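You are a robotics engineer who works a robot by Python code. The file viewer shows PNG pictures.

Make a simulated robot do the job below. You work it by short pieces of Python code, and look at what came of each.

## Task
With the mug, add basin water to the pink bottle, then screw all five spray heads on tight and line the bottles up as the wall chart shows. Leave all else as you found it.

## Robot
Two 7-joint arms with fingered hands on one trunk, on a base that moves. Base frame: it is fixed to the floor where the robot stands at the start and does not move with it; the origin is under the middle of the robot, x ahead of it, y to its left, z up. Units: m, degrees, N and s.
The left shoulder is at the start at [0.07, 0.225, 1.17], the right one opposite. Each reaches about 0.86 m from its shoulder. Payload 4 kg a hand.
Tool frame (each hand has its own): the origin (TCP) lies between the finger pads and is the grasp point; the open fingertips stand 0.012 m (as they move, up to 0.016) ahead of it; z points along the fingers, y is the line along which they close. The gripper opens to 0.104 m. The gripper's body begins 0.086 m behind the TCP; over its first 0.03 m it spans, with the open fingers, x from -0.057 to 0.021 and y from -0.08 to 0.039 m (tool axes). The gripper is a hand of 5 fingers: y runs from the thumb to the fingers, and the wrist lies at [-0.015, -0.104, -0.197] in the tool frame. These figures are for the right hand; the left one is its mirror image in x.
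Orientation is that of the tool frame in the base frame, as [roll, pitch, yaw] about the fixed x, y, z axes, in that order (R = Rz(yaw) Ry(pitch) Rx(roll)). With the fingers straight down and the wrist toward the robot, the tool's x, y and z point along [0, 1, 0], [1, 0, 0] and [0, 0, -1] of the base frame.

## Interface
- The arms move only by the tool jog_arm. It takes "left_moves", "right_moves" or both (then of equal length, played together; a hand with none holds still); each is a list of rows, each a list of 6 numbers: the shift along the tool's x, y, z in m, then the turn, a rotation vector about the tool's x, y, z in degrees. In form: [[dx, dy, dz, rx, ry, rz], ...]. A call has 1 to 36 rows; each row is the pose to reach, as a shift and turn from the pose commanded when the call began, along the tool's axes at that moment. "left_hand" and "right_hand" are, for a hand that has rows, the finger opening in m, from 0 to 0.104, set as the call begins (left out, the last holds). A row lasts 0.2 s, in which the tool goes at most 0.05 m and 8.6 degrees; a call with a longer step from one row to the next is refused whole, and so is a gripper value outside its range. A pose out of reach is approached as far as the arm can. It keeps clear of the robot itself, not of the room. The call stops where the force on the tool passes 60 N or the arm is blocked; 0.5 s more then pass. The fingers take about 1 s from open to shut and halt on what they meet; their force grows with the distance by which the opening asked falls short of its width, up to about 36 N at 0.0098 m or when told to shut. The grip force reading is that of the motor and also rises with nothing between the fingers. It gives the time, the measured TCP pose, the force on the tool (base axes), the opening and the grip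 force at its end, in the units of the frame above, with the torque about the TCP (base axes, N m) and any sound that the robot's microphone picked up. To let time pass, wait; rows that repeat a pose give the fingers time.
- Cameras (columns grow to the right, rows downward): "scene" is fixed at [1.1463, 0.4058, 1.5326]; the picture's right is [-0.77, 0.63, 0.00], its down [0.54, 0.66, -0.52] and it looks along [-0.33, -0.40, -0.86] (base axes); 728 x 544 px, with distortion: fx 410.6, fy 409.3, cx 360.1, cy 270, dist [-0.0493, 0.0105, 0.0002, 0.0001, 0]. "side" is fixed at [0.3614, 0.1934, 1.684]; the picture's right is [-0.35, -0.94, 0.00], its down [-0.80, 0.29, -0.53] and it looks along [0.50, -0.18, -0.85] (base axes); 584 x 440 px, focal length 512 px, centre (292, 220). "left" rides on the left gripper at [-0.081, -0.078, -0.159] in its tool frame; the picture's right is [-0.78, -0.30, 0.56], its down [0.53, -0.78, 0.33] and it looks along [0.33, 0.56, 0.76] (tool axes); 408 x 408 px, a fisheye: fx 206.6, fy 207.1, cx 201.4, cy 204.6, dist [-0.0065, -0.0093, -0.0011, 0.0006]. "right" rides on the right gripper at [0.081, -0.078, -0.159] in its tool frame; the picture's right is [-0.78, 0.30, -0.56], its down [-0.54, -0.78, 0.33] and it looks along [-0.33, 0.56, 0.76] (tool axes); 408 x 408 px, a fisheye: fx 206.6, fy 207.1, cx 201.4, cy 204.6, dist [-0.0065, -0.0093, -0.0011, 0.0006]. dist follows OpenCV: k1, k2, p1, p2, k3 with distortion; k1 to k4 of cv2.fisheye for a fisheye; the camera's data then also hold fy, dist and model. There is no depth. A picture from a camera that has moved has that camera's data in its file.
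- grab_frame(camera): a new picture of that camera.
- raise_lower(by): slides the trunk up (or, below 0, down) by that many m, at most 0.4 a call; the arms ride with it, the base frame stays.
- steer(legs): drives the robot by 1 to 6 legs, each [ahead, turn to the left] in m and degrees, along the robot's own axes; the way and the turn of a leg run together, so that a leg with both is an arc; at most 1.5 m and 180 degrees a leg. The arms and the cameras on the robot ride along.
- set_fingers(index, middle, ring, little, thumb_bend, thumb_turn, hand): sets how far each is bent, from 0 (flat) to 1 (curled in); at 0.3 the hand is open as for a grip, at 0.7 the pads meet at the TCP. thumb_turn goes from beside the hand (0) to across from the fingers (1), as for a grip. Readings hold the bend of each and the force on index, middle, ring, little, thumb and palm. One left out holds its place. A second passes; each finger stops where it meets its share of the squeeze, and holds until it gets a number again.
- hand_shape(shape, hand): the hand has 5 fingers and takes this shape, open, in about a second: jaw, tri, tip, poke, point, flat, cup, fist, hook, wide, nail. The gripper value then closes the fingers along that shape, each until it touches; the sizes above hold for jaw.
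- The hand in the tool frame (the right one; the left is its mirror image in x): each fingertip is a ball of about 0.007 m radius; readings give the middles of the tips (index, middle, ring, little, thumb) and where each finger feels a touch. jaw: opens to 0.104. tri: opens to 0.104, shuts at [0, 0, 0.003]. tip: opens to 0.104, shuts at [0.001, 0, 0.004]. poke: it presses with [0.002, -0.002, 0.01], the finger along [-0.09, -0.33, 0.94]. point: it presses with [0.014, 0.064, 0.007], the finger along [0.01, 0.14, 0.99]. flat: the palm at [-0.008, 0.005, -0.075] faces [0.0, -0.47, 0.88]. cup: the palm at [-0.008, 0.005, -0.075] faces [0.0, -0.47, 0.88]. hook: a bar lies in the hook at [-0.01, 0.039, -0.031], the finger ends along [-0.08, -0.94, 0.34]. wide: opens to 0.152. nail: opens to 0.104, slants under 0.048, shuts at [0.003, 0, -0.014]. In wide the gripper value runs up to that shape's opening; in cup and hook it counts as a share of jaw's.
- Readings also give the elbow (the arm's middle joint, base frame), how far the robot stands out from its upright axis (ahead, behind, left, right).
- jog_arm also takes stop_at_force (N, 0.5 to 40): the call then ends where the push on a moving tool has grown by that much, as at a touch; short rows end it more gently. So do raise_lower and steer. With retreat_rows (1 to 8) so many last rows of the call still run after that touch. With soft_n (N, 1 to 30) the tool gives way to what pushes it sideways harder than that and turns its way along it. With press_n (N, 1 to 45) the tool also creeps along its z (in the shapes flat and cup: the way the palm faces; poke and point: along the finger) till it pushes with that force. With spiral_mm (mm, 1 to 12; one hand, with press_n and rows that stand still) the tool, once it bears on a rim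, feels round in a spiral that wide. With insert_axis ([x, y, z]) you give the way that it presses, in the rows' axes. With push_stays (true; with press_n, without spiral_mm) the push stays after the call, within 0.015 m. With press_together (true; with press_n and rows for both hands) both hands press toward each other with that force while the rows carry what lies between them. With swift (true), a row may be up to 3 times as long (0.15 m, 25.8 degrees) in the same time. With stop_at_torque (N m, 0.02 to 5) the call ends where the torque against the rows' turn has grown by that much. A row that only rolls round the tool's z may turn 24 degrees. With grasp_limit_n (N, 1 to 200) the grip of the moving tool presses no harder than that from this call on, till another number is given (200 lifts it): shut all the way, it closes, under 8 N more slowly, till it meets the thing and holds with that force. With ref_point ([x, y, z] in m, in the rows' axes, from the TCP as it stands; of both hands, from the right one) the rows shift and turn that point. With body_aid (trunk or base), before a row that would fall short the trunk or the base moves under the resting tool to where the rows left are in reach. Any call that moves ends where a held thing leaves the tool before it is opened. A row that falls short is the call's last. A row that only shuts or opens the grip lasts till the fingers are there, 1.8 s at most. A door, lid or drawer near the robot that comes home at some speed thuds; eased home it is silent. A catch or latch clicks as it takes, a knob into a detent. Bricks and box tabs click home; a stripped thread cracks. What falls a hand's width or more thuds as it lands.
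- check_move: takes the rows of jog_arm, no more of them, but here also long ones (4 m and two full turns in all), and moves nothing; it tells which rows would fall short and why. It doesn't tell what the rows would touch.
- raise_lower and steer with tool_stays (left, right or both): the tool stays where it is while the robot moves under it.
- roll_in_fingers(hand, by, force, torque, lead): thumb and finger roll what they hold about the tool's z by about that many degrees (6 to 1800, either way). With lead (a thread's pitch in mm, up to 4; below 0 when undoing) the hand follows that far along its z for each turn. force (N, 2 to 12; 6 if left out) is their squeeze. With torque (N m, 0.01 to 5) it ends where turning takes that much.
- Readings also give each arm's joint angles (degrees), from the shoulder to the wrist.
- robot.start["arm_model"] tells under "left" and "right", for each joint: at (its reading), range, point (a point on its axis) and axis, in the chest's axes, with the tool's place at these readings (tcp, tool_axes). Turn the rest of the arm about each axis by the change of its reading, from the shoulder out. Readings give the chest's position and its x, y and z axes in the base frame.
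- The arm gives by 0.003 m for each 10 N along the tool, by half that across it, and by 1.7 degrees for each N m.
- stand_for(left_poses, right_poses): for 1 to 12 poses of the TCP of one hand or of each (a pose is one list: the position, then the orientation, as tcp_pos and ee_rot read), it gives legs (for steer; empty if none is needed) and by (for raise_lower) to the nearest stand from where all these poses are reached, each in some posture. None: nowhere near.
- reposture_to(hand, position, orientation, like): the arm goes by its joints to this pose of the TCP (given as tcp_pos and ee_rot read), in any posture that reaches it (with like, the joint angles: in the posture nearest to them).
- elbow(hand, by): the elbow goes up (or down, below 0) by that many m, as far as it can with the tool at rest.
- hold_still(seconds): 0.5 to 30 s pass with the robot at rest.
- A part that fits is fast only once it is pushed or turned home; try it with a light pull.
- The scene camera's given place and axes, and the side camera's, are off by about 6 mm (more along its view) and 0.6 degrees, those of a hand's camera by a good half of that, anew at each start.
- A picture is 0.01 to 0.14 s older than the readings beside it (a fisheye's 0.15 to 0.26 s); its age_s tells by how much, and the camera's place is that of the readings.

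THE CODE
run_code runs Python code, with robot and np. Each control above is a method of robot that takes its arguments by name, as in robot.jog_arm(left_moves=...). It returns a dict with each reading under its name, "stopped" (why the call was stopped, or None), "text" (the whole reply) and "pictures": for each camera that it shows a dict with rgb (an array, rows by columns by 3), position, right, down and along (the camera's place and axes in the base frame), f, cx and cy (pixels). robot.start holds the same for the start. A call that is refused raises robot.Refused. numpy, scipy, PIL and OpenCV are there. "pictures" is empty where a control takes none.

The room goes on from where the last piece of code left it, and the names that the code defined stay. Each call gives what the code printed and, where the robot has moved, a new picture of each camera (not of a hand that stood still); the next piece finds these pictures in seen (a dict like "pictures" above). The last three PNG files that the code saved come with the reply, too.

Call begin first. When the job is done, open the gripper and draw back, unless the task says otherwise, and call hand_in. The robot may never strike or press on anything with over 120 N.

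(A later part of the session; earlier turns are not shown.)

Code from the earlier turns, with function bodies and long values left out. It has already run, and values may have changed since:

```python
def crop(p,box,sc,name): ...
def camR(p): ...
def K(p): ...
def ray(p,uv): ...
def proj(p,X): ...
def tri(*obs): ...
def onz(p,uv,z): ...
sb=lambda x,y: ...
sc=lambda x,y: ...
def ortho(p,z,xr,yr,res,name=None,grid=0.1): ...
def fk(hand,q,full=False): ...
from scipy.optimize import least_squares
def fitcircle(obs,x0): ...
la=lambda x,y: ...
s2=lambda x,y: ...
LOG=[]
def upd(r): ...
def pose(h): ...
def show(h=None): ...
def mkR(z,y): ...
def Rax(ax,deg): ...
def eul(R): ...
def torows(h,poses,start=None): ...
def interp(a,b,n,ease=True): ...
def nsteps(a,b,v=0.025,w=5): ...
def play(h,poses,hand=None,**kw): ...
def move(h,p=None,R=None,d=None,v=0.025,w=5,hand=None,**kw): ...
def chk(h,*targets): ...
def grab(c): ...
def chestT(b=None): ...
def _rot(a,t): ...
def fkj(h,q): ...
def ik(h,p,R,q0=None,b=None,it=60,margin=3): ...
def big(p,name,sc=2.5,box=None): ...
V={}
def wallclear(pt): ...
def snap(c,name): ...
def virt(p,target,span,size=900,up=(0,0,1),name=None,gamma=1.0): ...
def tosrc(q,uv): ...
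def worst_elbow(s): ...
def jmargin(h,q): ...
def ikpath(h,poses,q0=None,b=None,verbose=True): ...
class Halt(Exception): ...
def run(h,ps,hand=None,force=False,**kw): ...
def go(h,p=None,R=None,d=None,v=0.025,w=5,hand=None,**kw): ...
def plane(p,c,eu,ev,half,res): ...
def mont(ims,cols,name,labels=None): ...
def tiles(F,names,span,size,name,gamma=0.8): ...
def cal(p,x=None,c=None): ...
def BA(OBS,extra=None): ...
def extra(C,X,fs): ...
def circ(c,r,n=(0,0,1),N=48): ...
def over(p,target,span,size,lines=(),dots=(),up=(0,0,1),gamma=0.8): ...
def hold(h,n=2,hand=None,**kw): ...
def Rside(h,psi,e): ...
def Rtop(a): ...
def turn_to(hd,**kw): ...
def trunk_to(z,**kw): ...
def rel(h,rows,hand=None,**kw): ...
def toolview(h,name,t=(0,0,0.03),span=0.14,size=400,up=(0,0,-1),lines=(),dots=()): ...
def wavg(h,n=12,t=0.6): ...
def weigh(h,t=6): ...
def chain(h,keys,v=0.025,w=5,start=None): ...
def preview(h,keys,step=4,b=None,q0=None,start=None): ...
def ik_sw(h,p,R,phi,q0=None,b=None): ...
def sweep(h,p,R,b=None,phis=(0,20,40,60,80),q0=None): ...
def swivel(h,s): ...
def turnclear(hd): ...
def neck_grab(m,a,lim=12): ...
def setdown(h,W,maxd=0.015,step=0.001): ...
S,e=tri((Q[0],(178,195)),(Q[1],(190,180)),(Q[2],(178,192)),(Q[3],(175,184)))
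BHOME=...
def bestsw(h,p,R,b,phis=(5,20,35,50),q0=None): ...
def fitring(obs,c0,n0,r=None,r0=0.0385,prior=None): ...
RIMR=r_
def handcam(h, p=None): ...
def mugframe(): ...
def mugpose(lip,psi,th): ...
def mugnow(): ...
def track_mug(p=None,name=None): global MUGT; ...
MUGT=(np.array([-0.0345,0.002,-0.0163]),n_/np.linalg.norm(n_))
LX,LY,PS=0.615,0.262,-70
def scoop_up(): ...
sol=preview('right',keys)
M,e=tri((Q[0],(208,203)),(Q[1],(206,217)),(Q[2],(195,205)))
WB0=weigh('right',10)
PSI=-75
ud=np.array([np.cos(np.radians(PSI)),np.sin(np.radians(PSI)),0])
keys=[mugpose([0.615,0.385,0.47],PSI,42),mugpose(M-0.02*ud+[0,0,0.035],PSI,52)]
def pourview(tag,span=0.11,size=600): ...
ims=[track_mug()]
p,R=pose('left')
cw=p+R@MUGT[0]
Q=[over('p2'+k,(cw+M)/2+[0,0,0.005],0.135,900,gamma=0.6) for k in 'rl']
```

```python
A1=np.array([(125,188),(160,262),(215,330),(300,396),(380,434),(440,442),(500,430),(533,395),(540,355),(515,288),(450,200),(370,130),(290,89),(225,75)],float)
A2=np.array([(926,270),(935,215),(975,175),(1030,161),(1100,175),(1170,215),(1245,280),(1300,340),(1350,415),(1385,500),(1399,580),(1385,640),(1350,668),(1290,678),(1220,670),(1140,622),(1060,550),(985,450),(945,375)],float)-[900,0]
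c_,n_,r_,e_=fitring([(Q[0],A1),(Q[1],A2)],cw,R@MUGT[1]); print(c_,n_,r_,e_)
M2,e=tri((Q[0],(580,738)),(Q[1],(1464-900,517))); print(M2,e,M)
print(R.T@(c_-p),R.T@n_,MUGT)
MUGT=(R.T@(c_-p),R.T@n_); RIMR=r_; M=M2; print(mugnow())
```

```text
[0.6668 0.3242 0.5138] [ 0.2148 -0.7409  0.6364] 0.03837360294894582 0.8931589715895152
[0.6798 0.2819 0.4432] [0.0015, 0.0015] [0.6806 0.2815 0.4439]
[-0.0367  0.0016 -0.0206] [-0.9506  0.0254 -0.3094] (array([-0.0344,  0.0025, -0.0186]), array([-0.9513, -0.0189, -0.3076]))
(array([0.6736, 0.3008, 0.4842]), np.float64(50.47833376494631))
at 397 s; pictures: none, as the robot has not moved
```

```python
def ringres(q,c,r,n,uvs):
    C=proj(q,circ(c,r,n,240)); sc=np.linalg.norm(c-q['position'])/q['f']; A=C[:-1];B=C[1:]-C[:-1]; out=[]
    for uv in uvs:
        t=np.clip(((uv-A)*B).sum(1)/(B*B).sum(1),0,1); D=uv-(A+t[:,None]*B); k=np.argmin((D**2).sum(1))
        out.append(sc*(D[k,0]*B[k,1]-D[k,1]*B[k,0])/np.linalg.norm(B[k])*1000)
    return out
def jointfit(Q,A1,A2,m1,m2):
    p,R=pose('left'); c0=p+R@MUGT[0]; n0=R@MUGT[1]; u=np.cross(n0,[1,0,0]);u/=np.linalg.norm(u);v=np.cross(n0,u)
    def unp(x):
        n=n0+x[3]*u+x[4]*v; return c0+x[:3],n/np.linalg.norm(n),0.0386+x[5],M+x[6:9],x[9:12]
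    def f(x):
        c,n,r,m,o=unp(x); q1=dict(Q[0]); q1['position']=Q[0]['position']+o
        return np.r_[np.array(ringres(q1,c,r,n,A1))/0.25,np.array(ringres(Q[1],c,r,n,A2))/0.25,(proj(q1,m)-m1)/2,(proj(Q[1],m)-m2)/2,o/0.002,x[5]/0.0004]
    s=least_squares(f,np.zeros(12),x_scale=0.002); c,n,r,m,o=unp(s.x); print('rms',np.sqrt(np.mean(s.fun**2)),'r',r,'off',o,'mouth',m)
    return (R.T@(c-p),R.T@n),r,m
MUGT,RIMR,M=jointfit(Q,A1,A2,(580,738),(564,517)); print(MUGT,mugnow())
```

```text
rms 1.0249381417178178 r 0.038394992937299414 off [-0.0027 -0.0002 -0.0003] mouth [0.679  0.2824 0.4427]
(array([-0.0362,  0.0013, -0.0202]), array([-0.9531,  0.0204, -0.3019])) (array([0.673 , 0.3011, 0.4834]), np.float64(50.927713837550705))
at 397 s; pictures: none, as the robot has not moved
```

```python
def lipat(th): 
    hgt=0.005+0.0155/np.tan(np.radians(min(th,85)))
    return M-0.002*ud+[0,0,max(hgt,0.008)]
run('left',chain('left',[mugpose(lipat(56)+[0,0,0.008],PSI,54),mugpose(lipat(57),PSI,57)],v=0.005,w=1.5)); print(mugnow(),lipat(57),weigh('left',2),LOG[-1]['right_mean force'])
Q=pourview('p3',0.08,700); mont([q['img'] for q in Q],2,'a.png')
```

```text
(array([0.6778, 0.2834, 0.4586]), np.float64(57.21977886755714)) [0.6785 0.2843 0.4578] [ 0.09 -0.04 -2.06] [0.08, 0.1, -2.4]
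at 401 s; pictures: scene, left, side, a.png
```

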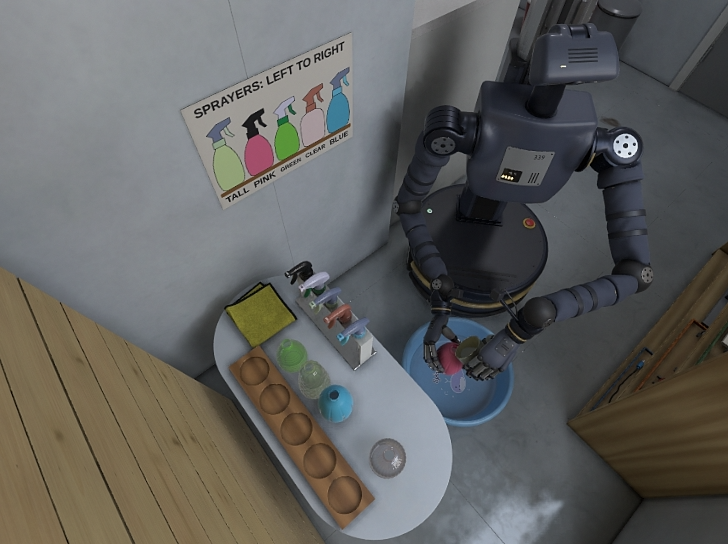

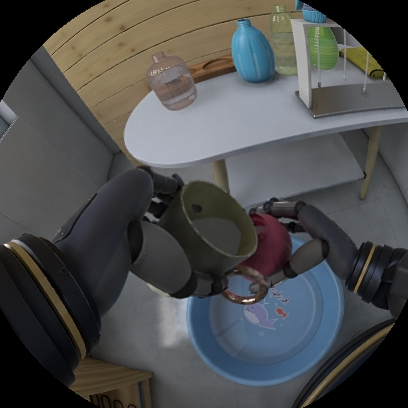

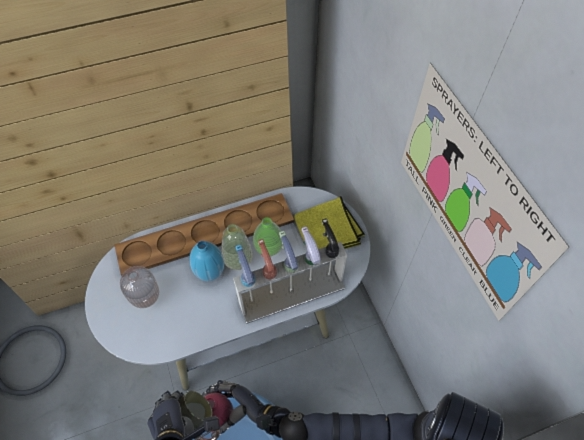

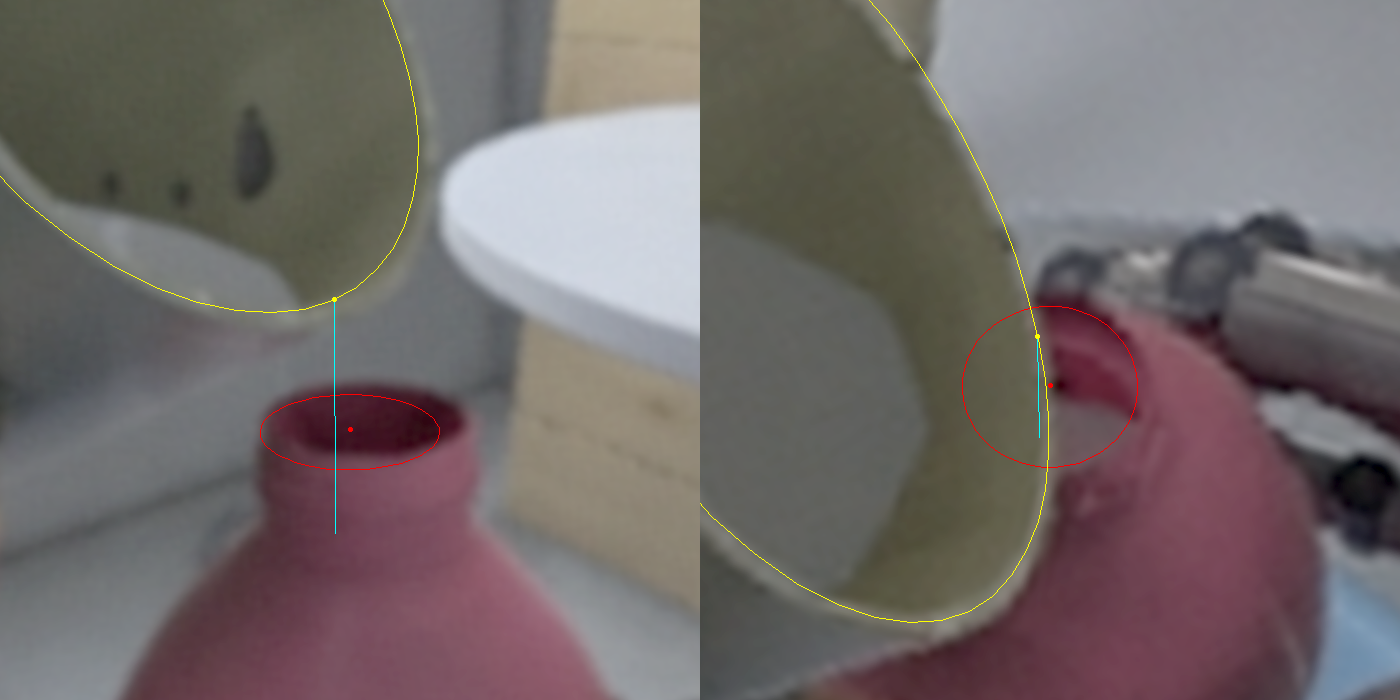

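```python
def lipat2(th): return lipat(th)+[0,0,0.001 if th>58 else 0]
CMD={'left':mugpose(lipat(57),PSI,57)}
def playc(h,poses,**kw):
    r=upd(robot.jog_arm(**{h+'_moves':torows(h,poses,CMD[h])},**kw)); CMD[h]=poses[-1]
    if r['stopped']: raise Halt(r['stopped'])
    return r
def tip(t0,t1,rate=0.28):
    ths=np.linspace(t0,t1,int(np.ceil(abs(t1-t0)/rate))+1)[1:]
    for i in range(0,len(ths),36): r=playc('left',[mugpose(lipat2(t),PSI,t) for t in ths[i:i+36]])
    return r
tip(57,67); Q=pourview('p4',0.08,700); print(mugnow())
f=weigh('right',8); print('bottle',f,'mug',LOG[-1]['left_mean force'])
Q2=pourview('p5',0.08,700); mont([q['img'] for q in Q+Q2],2,'a.png')
```

```text
(array([0.6795, 0.2841, 0.4556]), np.float64(67.02375978939907))
bottle [-0.07  0.09 -2.36] mug [-0.05, -0.05, -1.72]
at 416 s; pictures: scene, left, side, a.png
```

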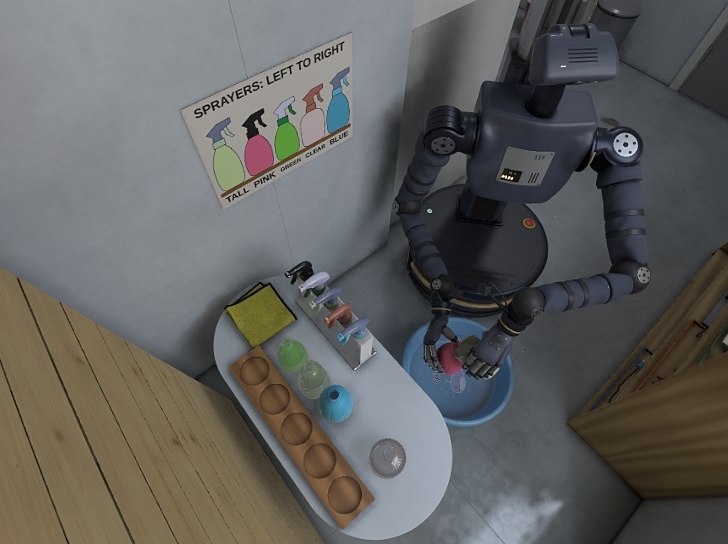

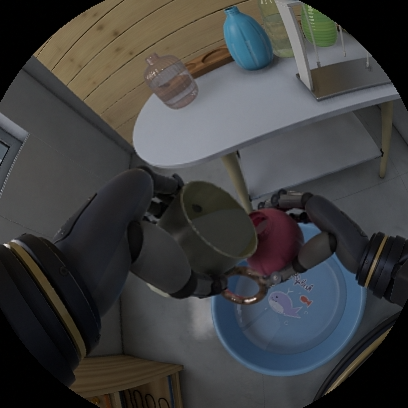

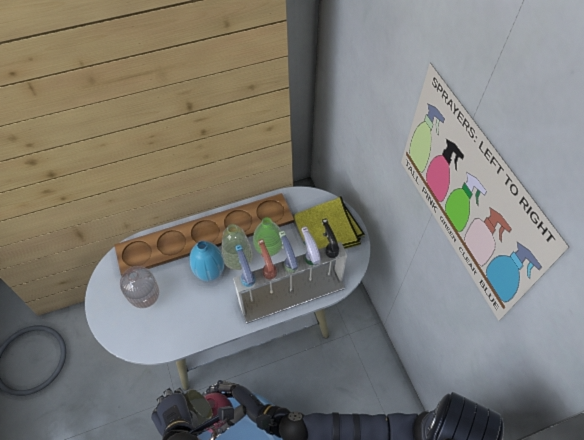

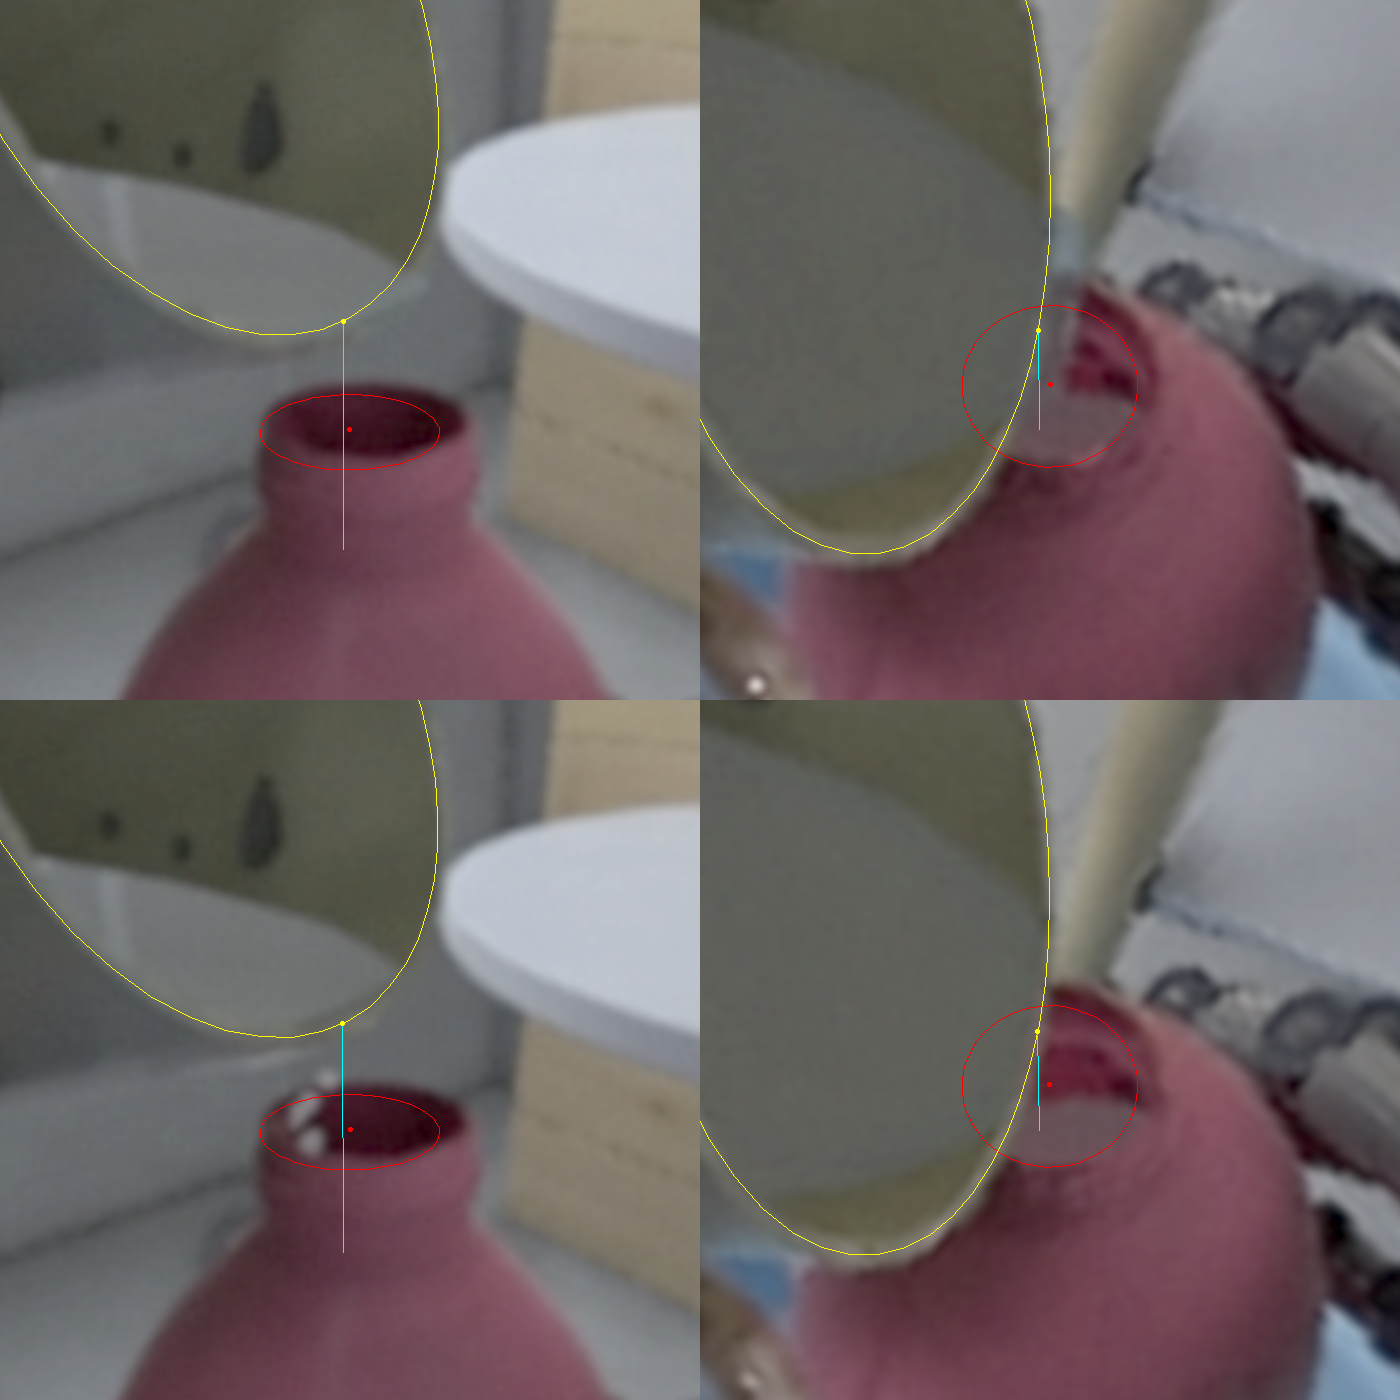

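```python
OFF=0.004*ud+np.array([0,0,-0.001])
def lipat2(th): return lipat(th)+OFF+[0,0,0.001]
playc('left',[mugpose(lipat2(67),PSI,67)]*1)
ims=[]
def rview(): 
    snap('right','tmp'); return over('tmp',M+[0,0,0.003],0.06,450,gamma=0.65)['img']
def lview():
    snap('left','tmp'); return over('tmp',M+[0,0,0.003],0.06,450,gamma=0.65)['img']
ims+=[rview(),lview()]
tip(67,69,0.5); ims+=[rview(),lview()]
tip(69,71,0.5); ims+=[rview(),lview()]
mont(ims[0::2]+ims[1::2],3,'a.png')
f=weigh('right',10); print('bottle',f,'mug',LOG[-1]['left_mean force'])
```

```text
bottle [-0.04  0.05 -2.56] mug [0.12, 0.02, -1.56]
at 431 s; pictures: scene, left, side, a.png
```

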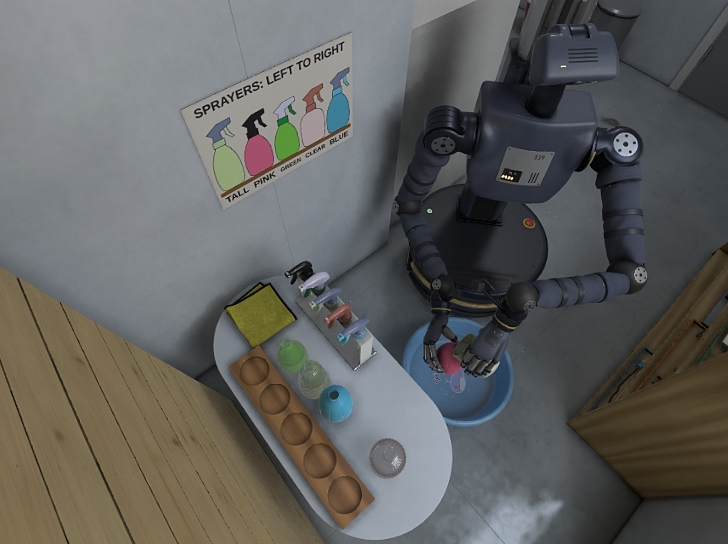

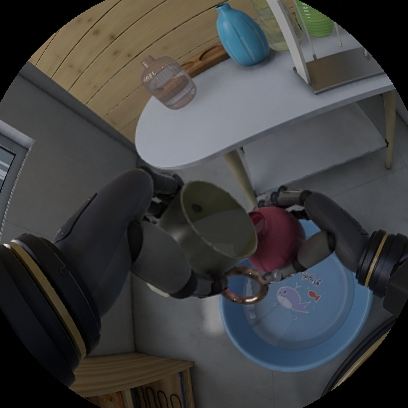

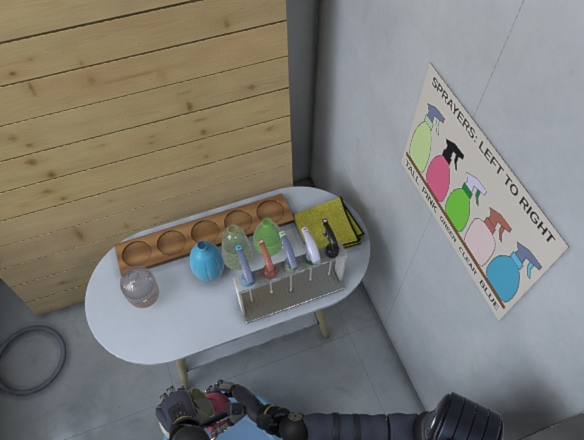

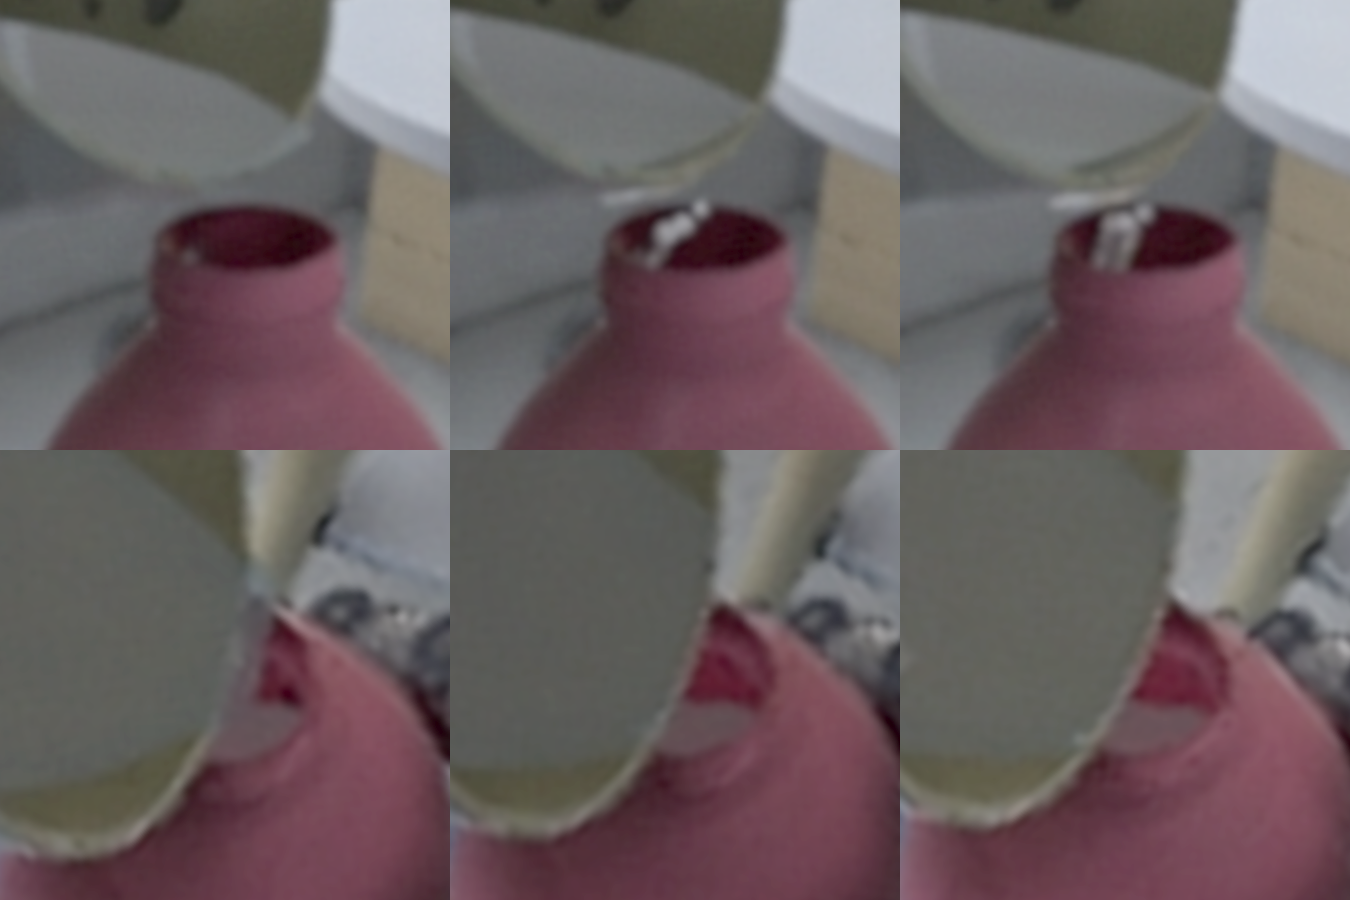

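```python
OFF=0.0065*ud+np.array([0,0,-0.001])
playc('left',[mugpose(lipat2(71),PSI,71)]*1)
ims=[]
for a,b in((71,75),(75,80),(80,86),(86,92)):
    tip(a,b,0.45); ims+=[rview(),lview()]
mont(ims[0::2]+ims[1::2],4,'a.png')
f=weigh('right',12); print('bottle',f,'mug',LOG[-1]['left_mean force']); show()
```

```text
bottle [ 0.07 -0.07 -2.99] mug [0.04, 0.02, -0.9]
left pos [0.6694, 0.3135, 0.4836] rot [-179.8, -19.5, 103.6] F [0.2, 0.0, -0.8] M [0.01, -0.02, 0.04] w 0.0662 gf 15.3 
   q [69.1, 3.8, -83.8, 87.1, 28.9, -84.4, 47.5] elbow [0.3299, 0.4238, 0.6641] ff [8.0, 3.5, 2.3, 0.6, 15.5, 0.1]
right pos [0.6809, 0.2906, 0.3587] rot [179.9, -65.1, 85.2] F [0.1, 0.6, -3.3] M [0.03, -0.01, -0.01] w 0.0825 gf 15.9 
   q [-3.9, 12.8, -25.2, 98.0, -38.7, -28.9, 127.0] elbow [0.4423, -0.1731, 0.4537] ff [10.2, 5.8, 1.8, 0.4, 18.4, 0.0]
t 460.6 base [0.1977, 0.0013, 41.8] chest [0.1998, 0.0001, 0.7799] out [0.627, 0.27, 0.308, 0.359] stopped None
at 461 s; pictures: scene, left, side, a.png
```

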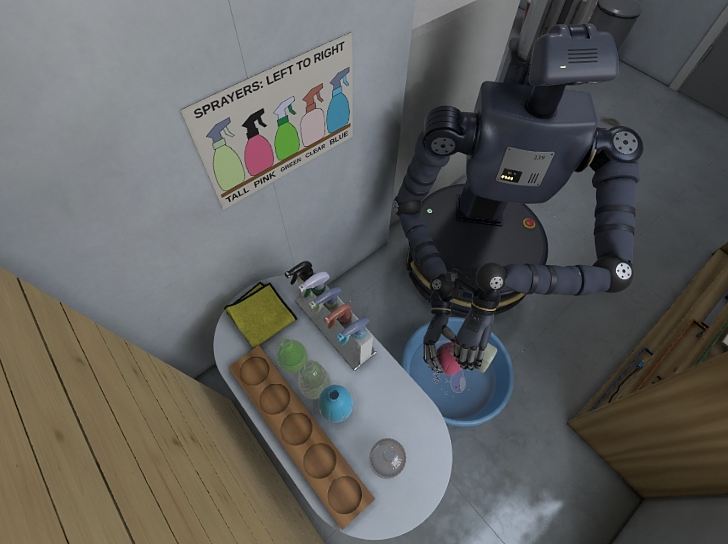

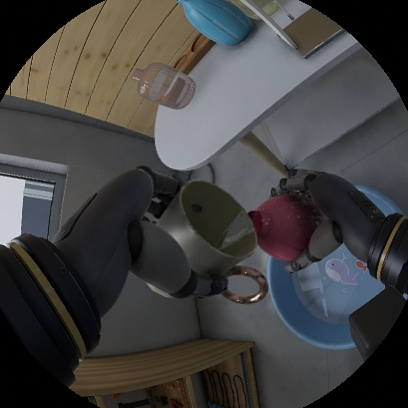

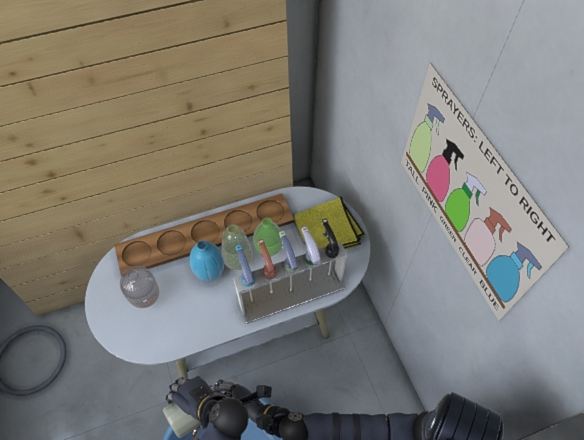

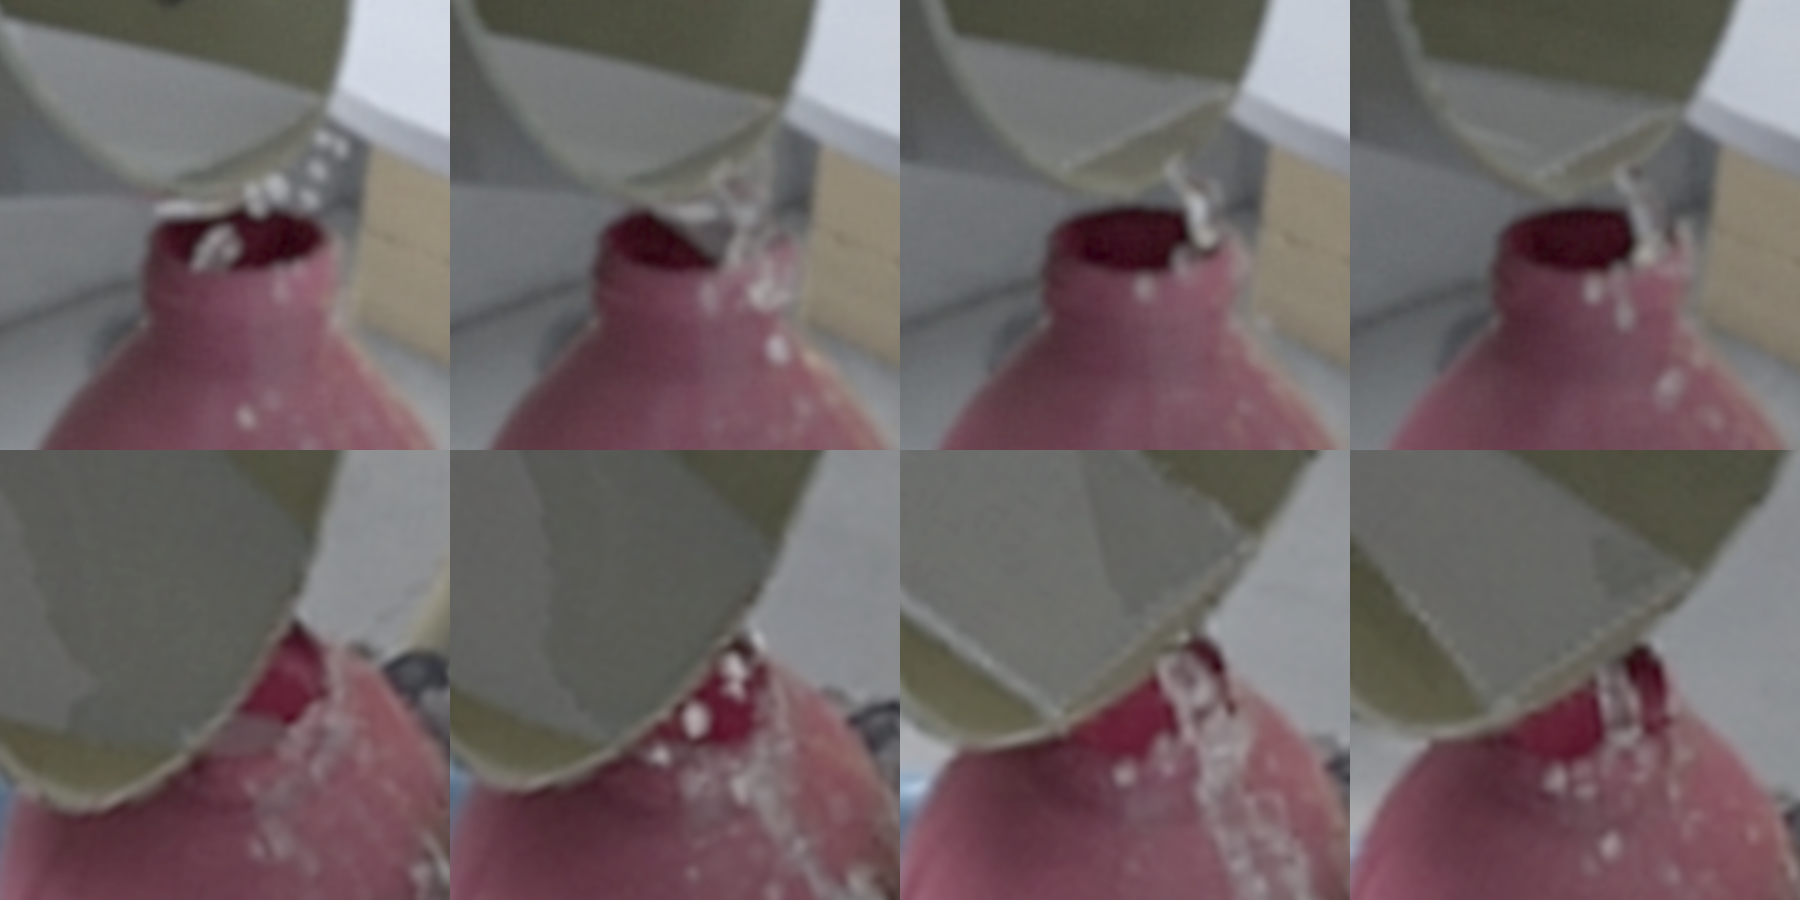

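```python
snap('right','w0r'); snap('left','w0l')
print(weigh('right',8))
playc('left',interp(CMD['left'],mugpose(lipat2(92)+[0,0,0.012]-0.005*ud,PSI,88),4))
run('left',chain('left',[mugpose(M+[0,0,0.035]-0.02*ud,PSI,55),mugpose([0.615,0.375,0.47],PSI,45)],v=0.012,w=3))
snap('right','w1r'); snap('left','w1l'); snap('scene','w1s'); snap('side','w1d')
mont([over(n,[0.6,0.28,0.0],0.8,700,up=(1,0,0.3),gamma=0.7)['img'] for n in('w1s','p1s','w1l','w1r')],2,'a.png')
big(V['w1r'],'b.png'); big(V['w1l'],'c.png'); show('right'); print(LOG[-5].get('right_touch'))
```

```text
[ 0.    0.   -2.95]
right pos [0.6809, 0.2906, 0.3588] rot [179.7, -65.1, 85.4] F [0.4, -0.2, -2.8] M [0.0, 0.0, 0.0] w 0.0825 gf 15.0 
   q [-3.9, 12.8, -25.2, 98.0, -38.7, -28.9, 127.1] elbow [0.4423, -0.1731, 0.4537] ff [10.2, 5.8, 1.8, 0.5, 18.3, 0.0]
t 474.1 base [0.1977, 0.0013, 41.8] chest [0.1997, 0.0002, 0.78] out [0.663, 0.27, 0.473, 0.359] stopped None
[[0.0052, 0.0379, 0.0033], [-0.0124, 0.0401, 0.0035], [-0.0269, 0.0415, -0.001], [-0.0408, 0.0341, -0.0175], [0.0003, -0.0396, -0.0284]]
at 474 s; pictures: scene, left, side, a.png, b.png, c.png
```

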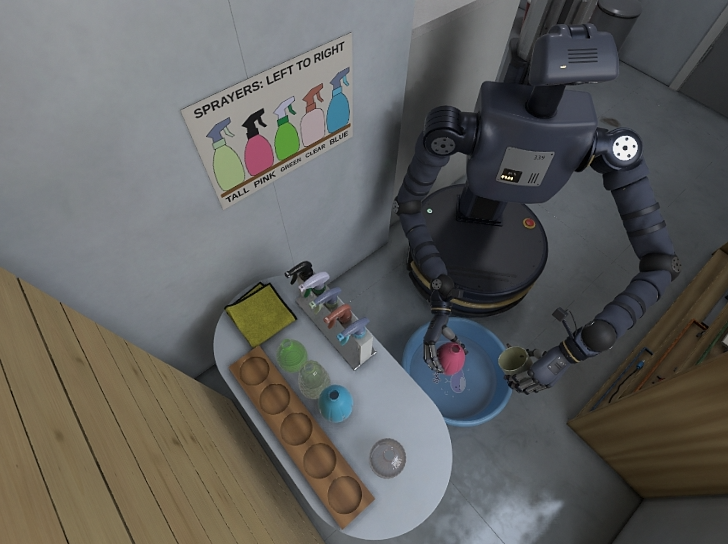

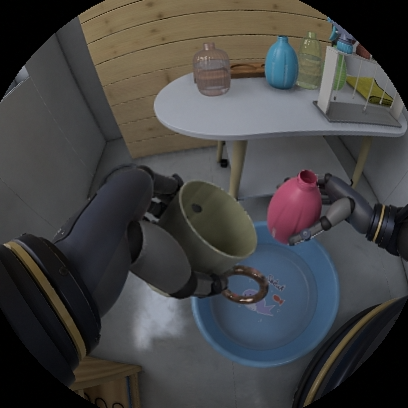

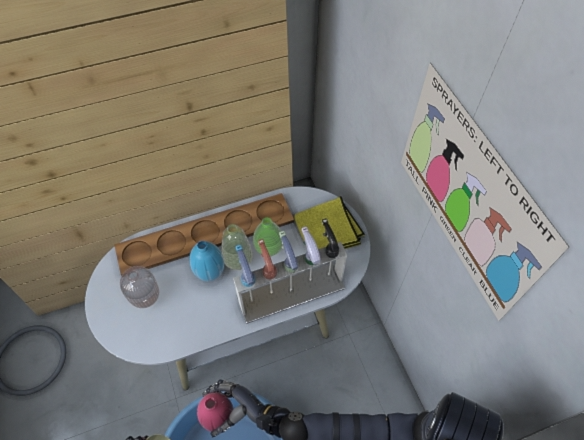

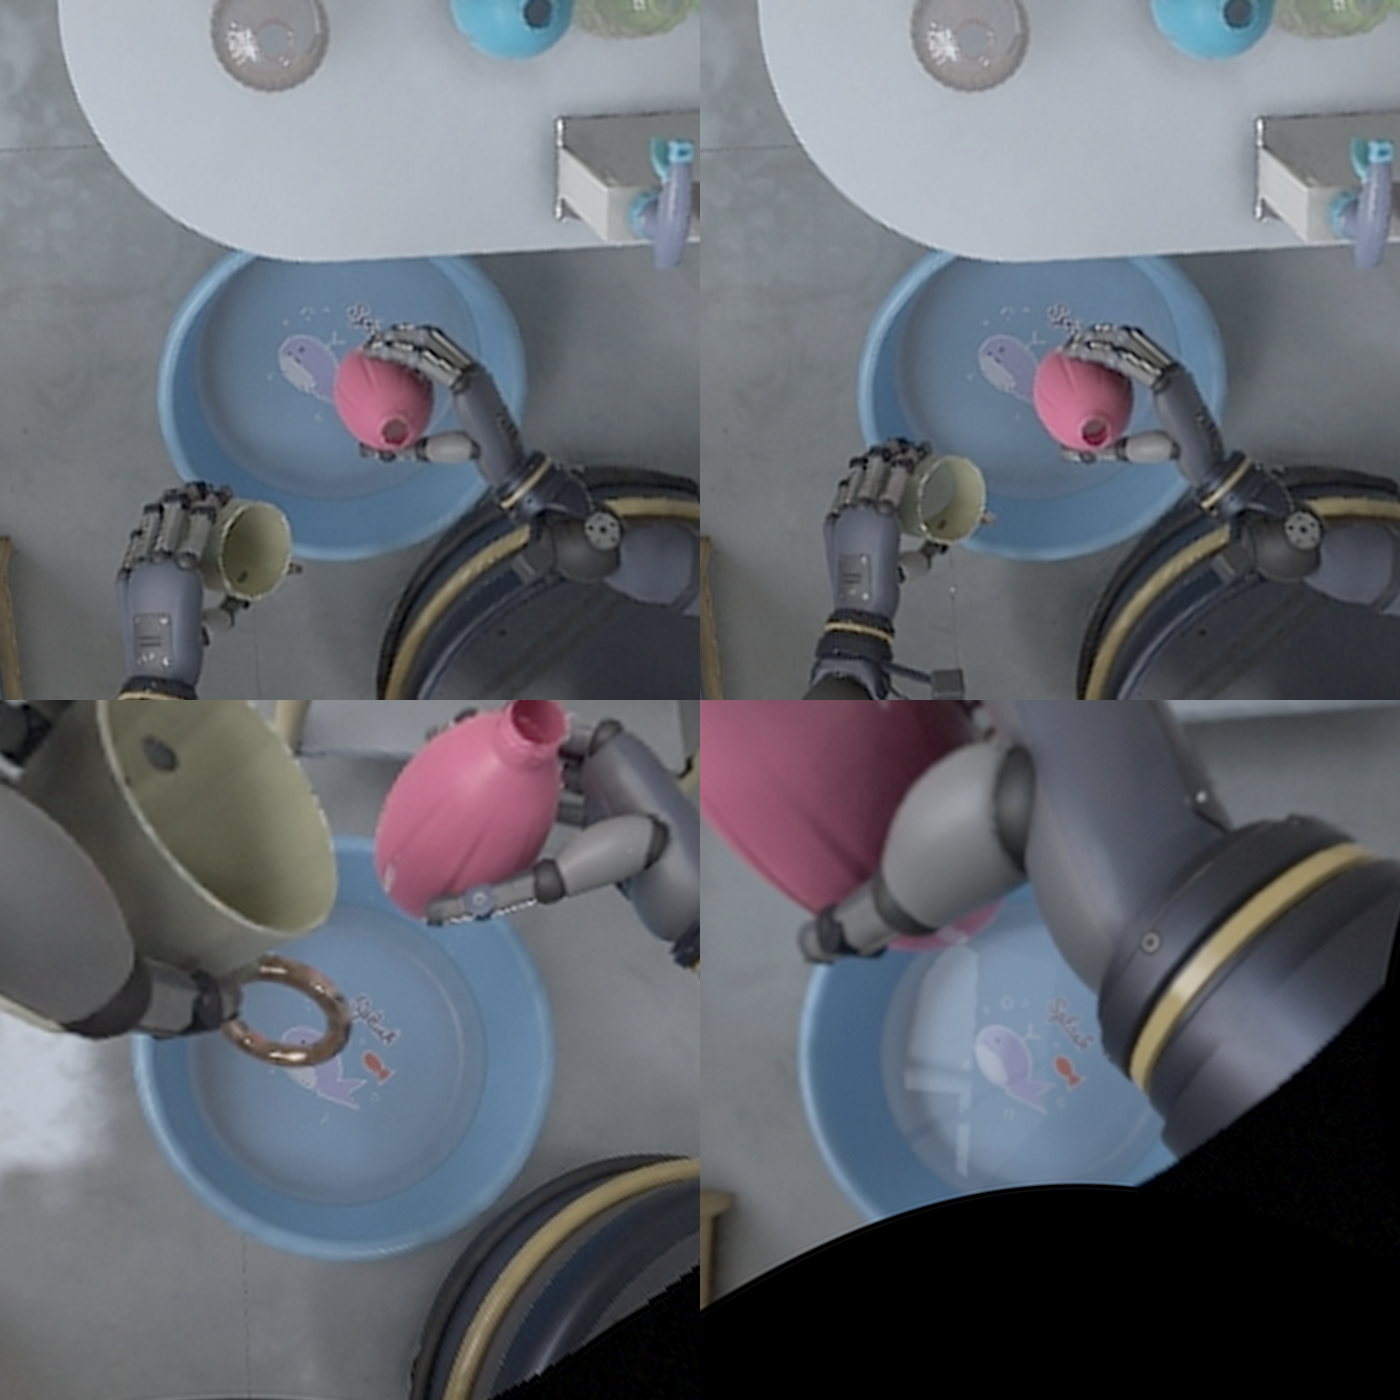

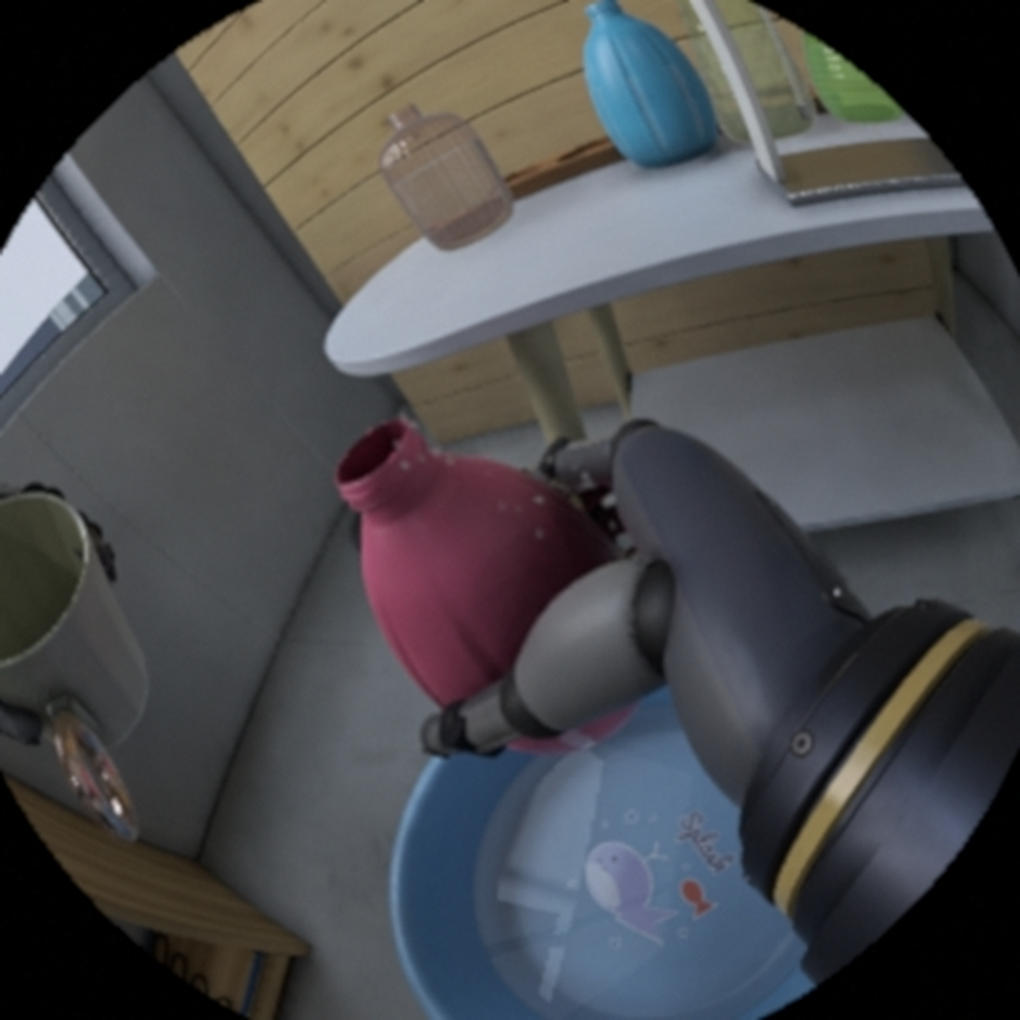

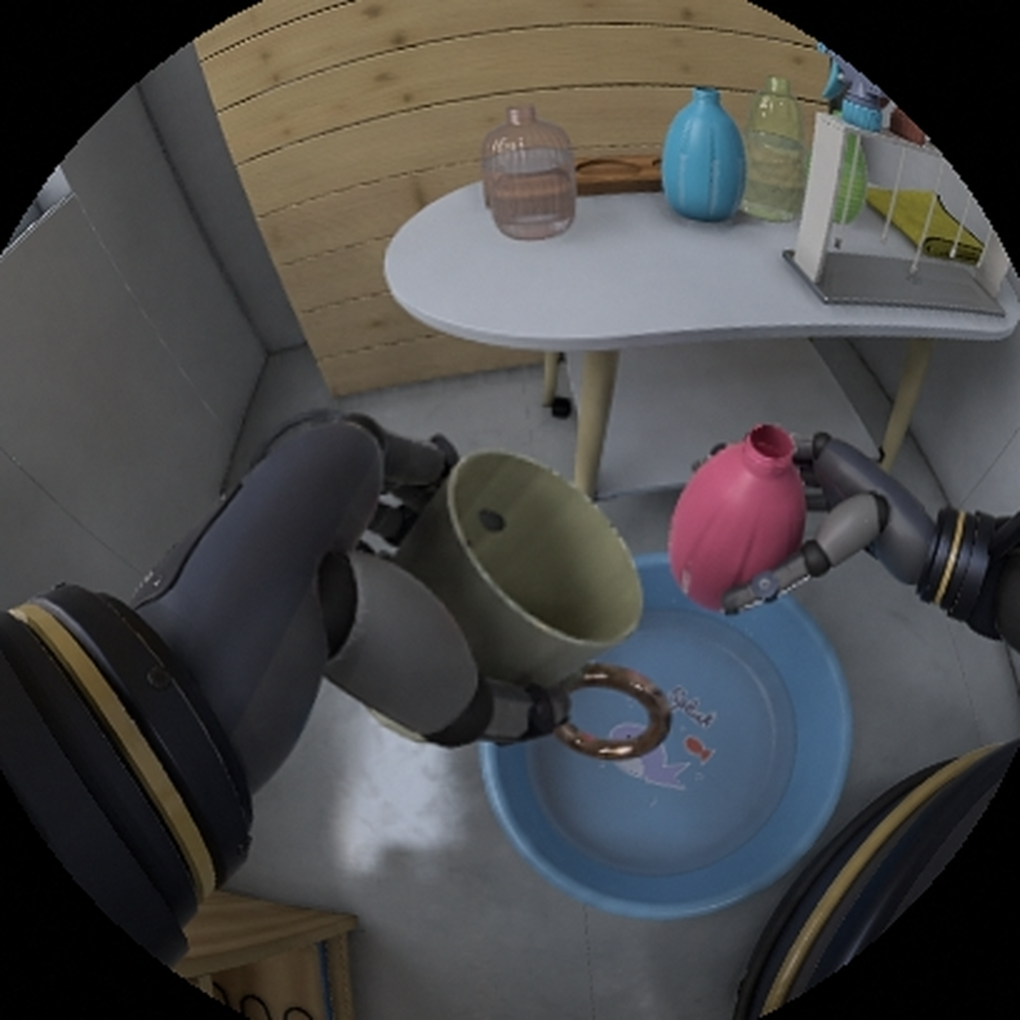

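```python
go('right',[0.685,0.28,0.43],Rside('right',84,25),v=0.008)
run('left',chain('left',[mugpose([0.60,0.38,0.33],-72,48)],v=0.015))
trunk_to(0.66,tool_stays='right'); show()
keys=[mugpose([0.60,0.30,0.17],PS,60),mugpose([LX,LY,0.075],PS,78)]
preview('left',keys)
run('left',chain('left',keys,v=0.012))
r=run('left',chain('left',[mugpose([LX,LY,0.041],PS,78)],v=0.004),stop_at_force=2.0); print(mugnow())
print(weigh('left',3))
```

```text
left pos [0.5846, 0.4281, 0.2067] rot [179.4, 24.2, 106.4] F [0.4, 0.5, 0.2] M [-0.03, 0.01, 0.0] w 0.0654 gf 15.0 
   q [42.8, 30.3, -64.4, 76.4, 67.0, -37.2, 14.7] elbow [0.1506, 0.4638, 0.449] ff [7.9, 4.4, 2.1, 0.2, 15.3, 0.0]
right pos [0.6839, 0.2792, 0.4309] rot [179.9, -65.1, 84.3] F [1.2, 0.3, -3.5] M [0.04, 0.0, -0.02] w 0.0825 gf 14.9 
   q [7.6, 21.4, -27.4, 127.6, -14.8, -63.3, 111.1] elbow [0.5202, -0.1652, 0.3551] ff [10.2, 5.8, 1.6, 0.5, 18.2, 0.0]
t 481.6 base [0.1977, 0.0013, 41.8] chest [0.1999, 0.0006, 0.659] out [0.651, 0.27, 0.456, 0.409] stopped None
[0.584 0.412 0.201] err 0.0000 [ 42.  30. -66.  79.  58. -38.  23.] el [0.154 0.461 0.445] wr [0.457 0.464 0.377] worst 0.150 jm 52
[0.586 0.339 0.16 ] err 0.0000 [ 35.  21. -69.  85.  22. -48.  45.] el [0.173 0.416 0.407] wr [0.471 0.348 0.352] worst 0.181 jm 44
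[0.599 0.305 0.096] err 0.0000 [ 32.   8. -74.  71.   1. -53.  51.] el [0.218 0.356 0.384] wr [0.502 0.268 0.294] worst 0.249 jm 31
STOPPED: stopped in row 9 (left hand): the force on the tool changed by as much as was asked; the commanded pose now lies on the row's line, as far along as the tool got
(array([0.6149, 0.2622, 0.0414]), np.float64(77.8276419098329))
[0.25 0.22 0.55]
at 491 s; pictures: scene, right, left, side
```

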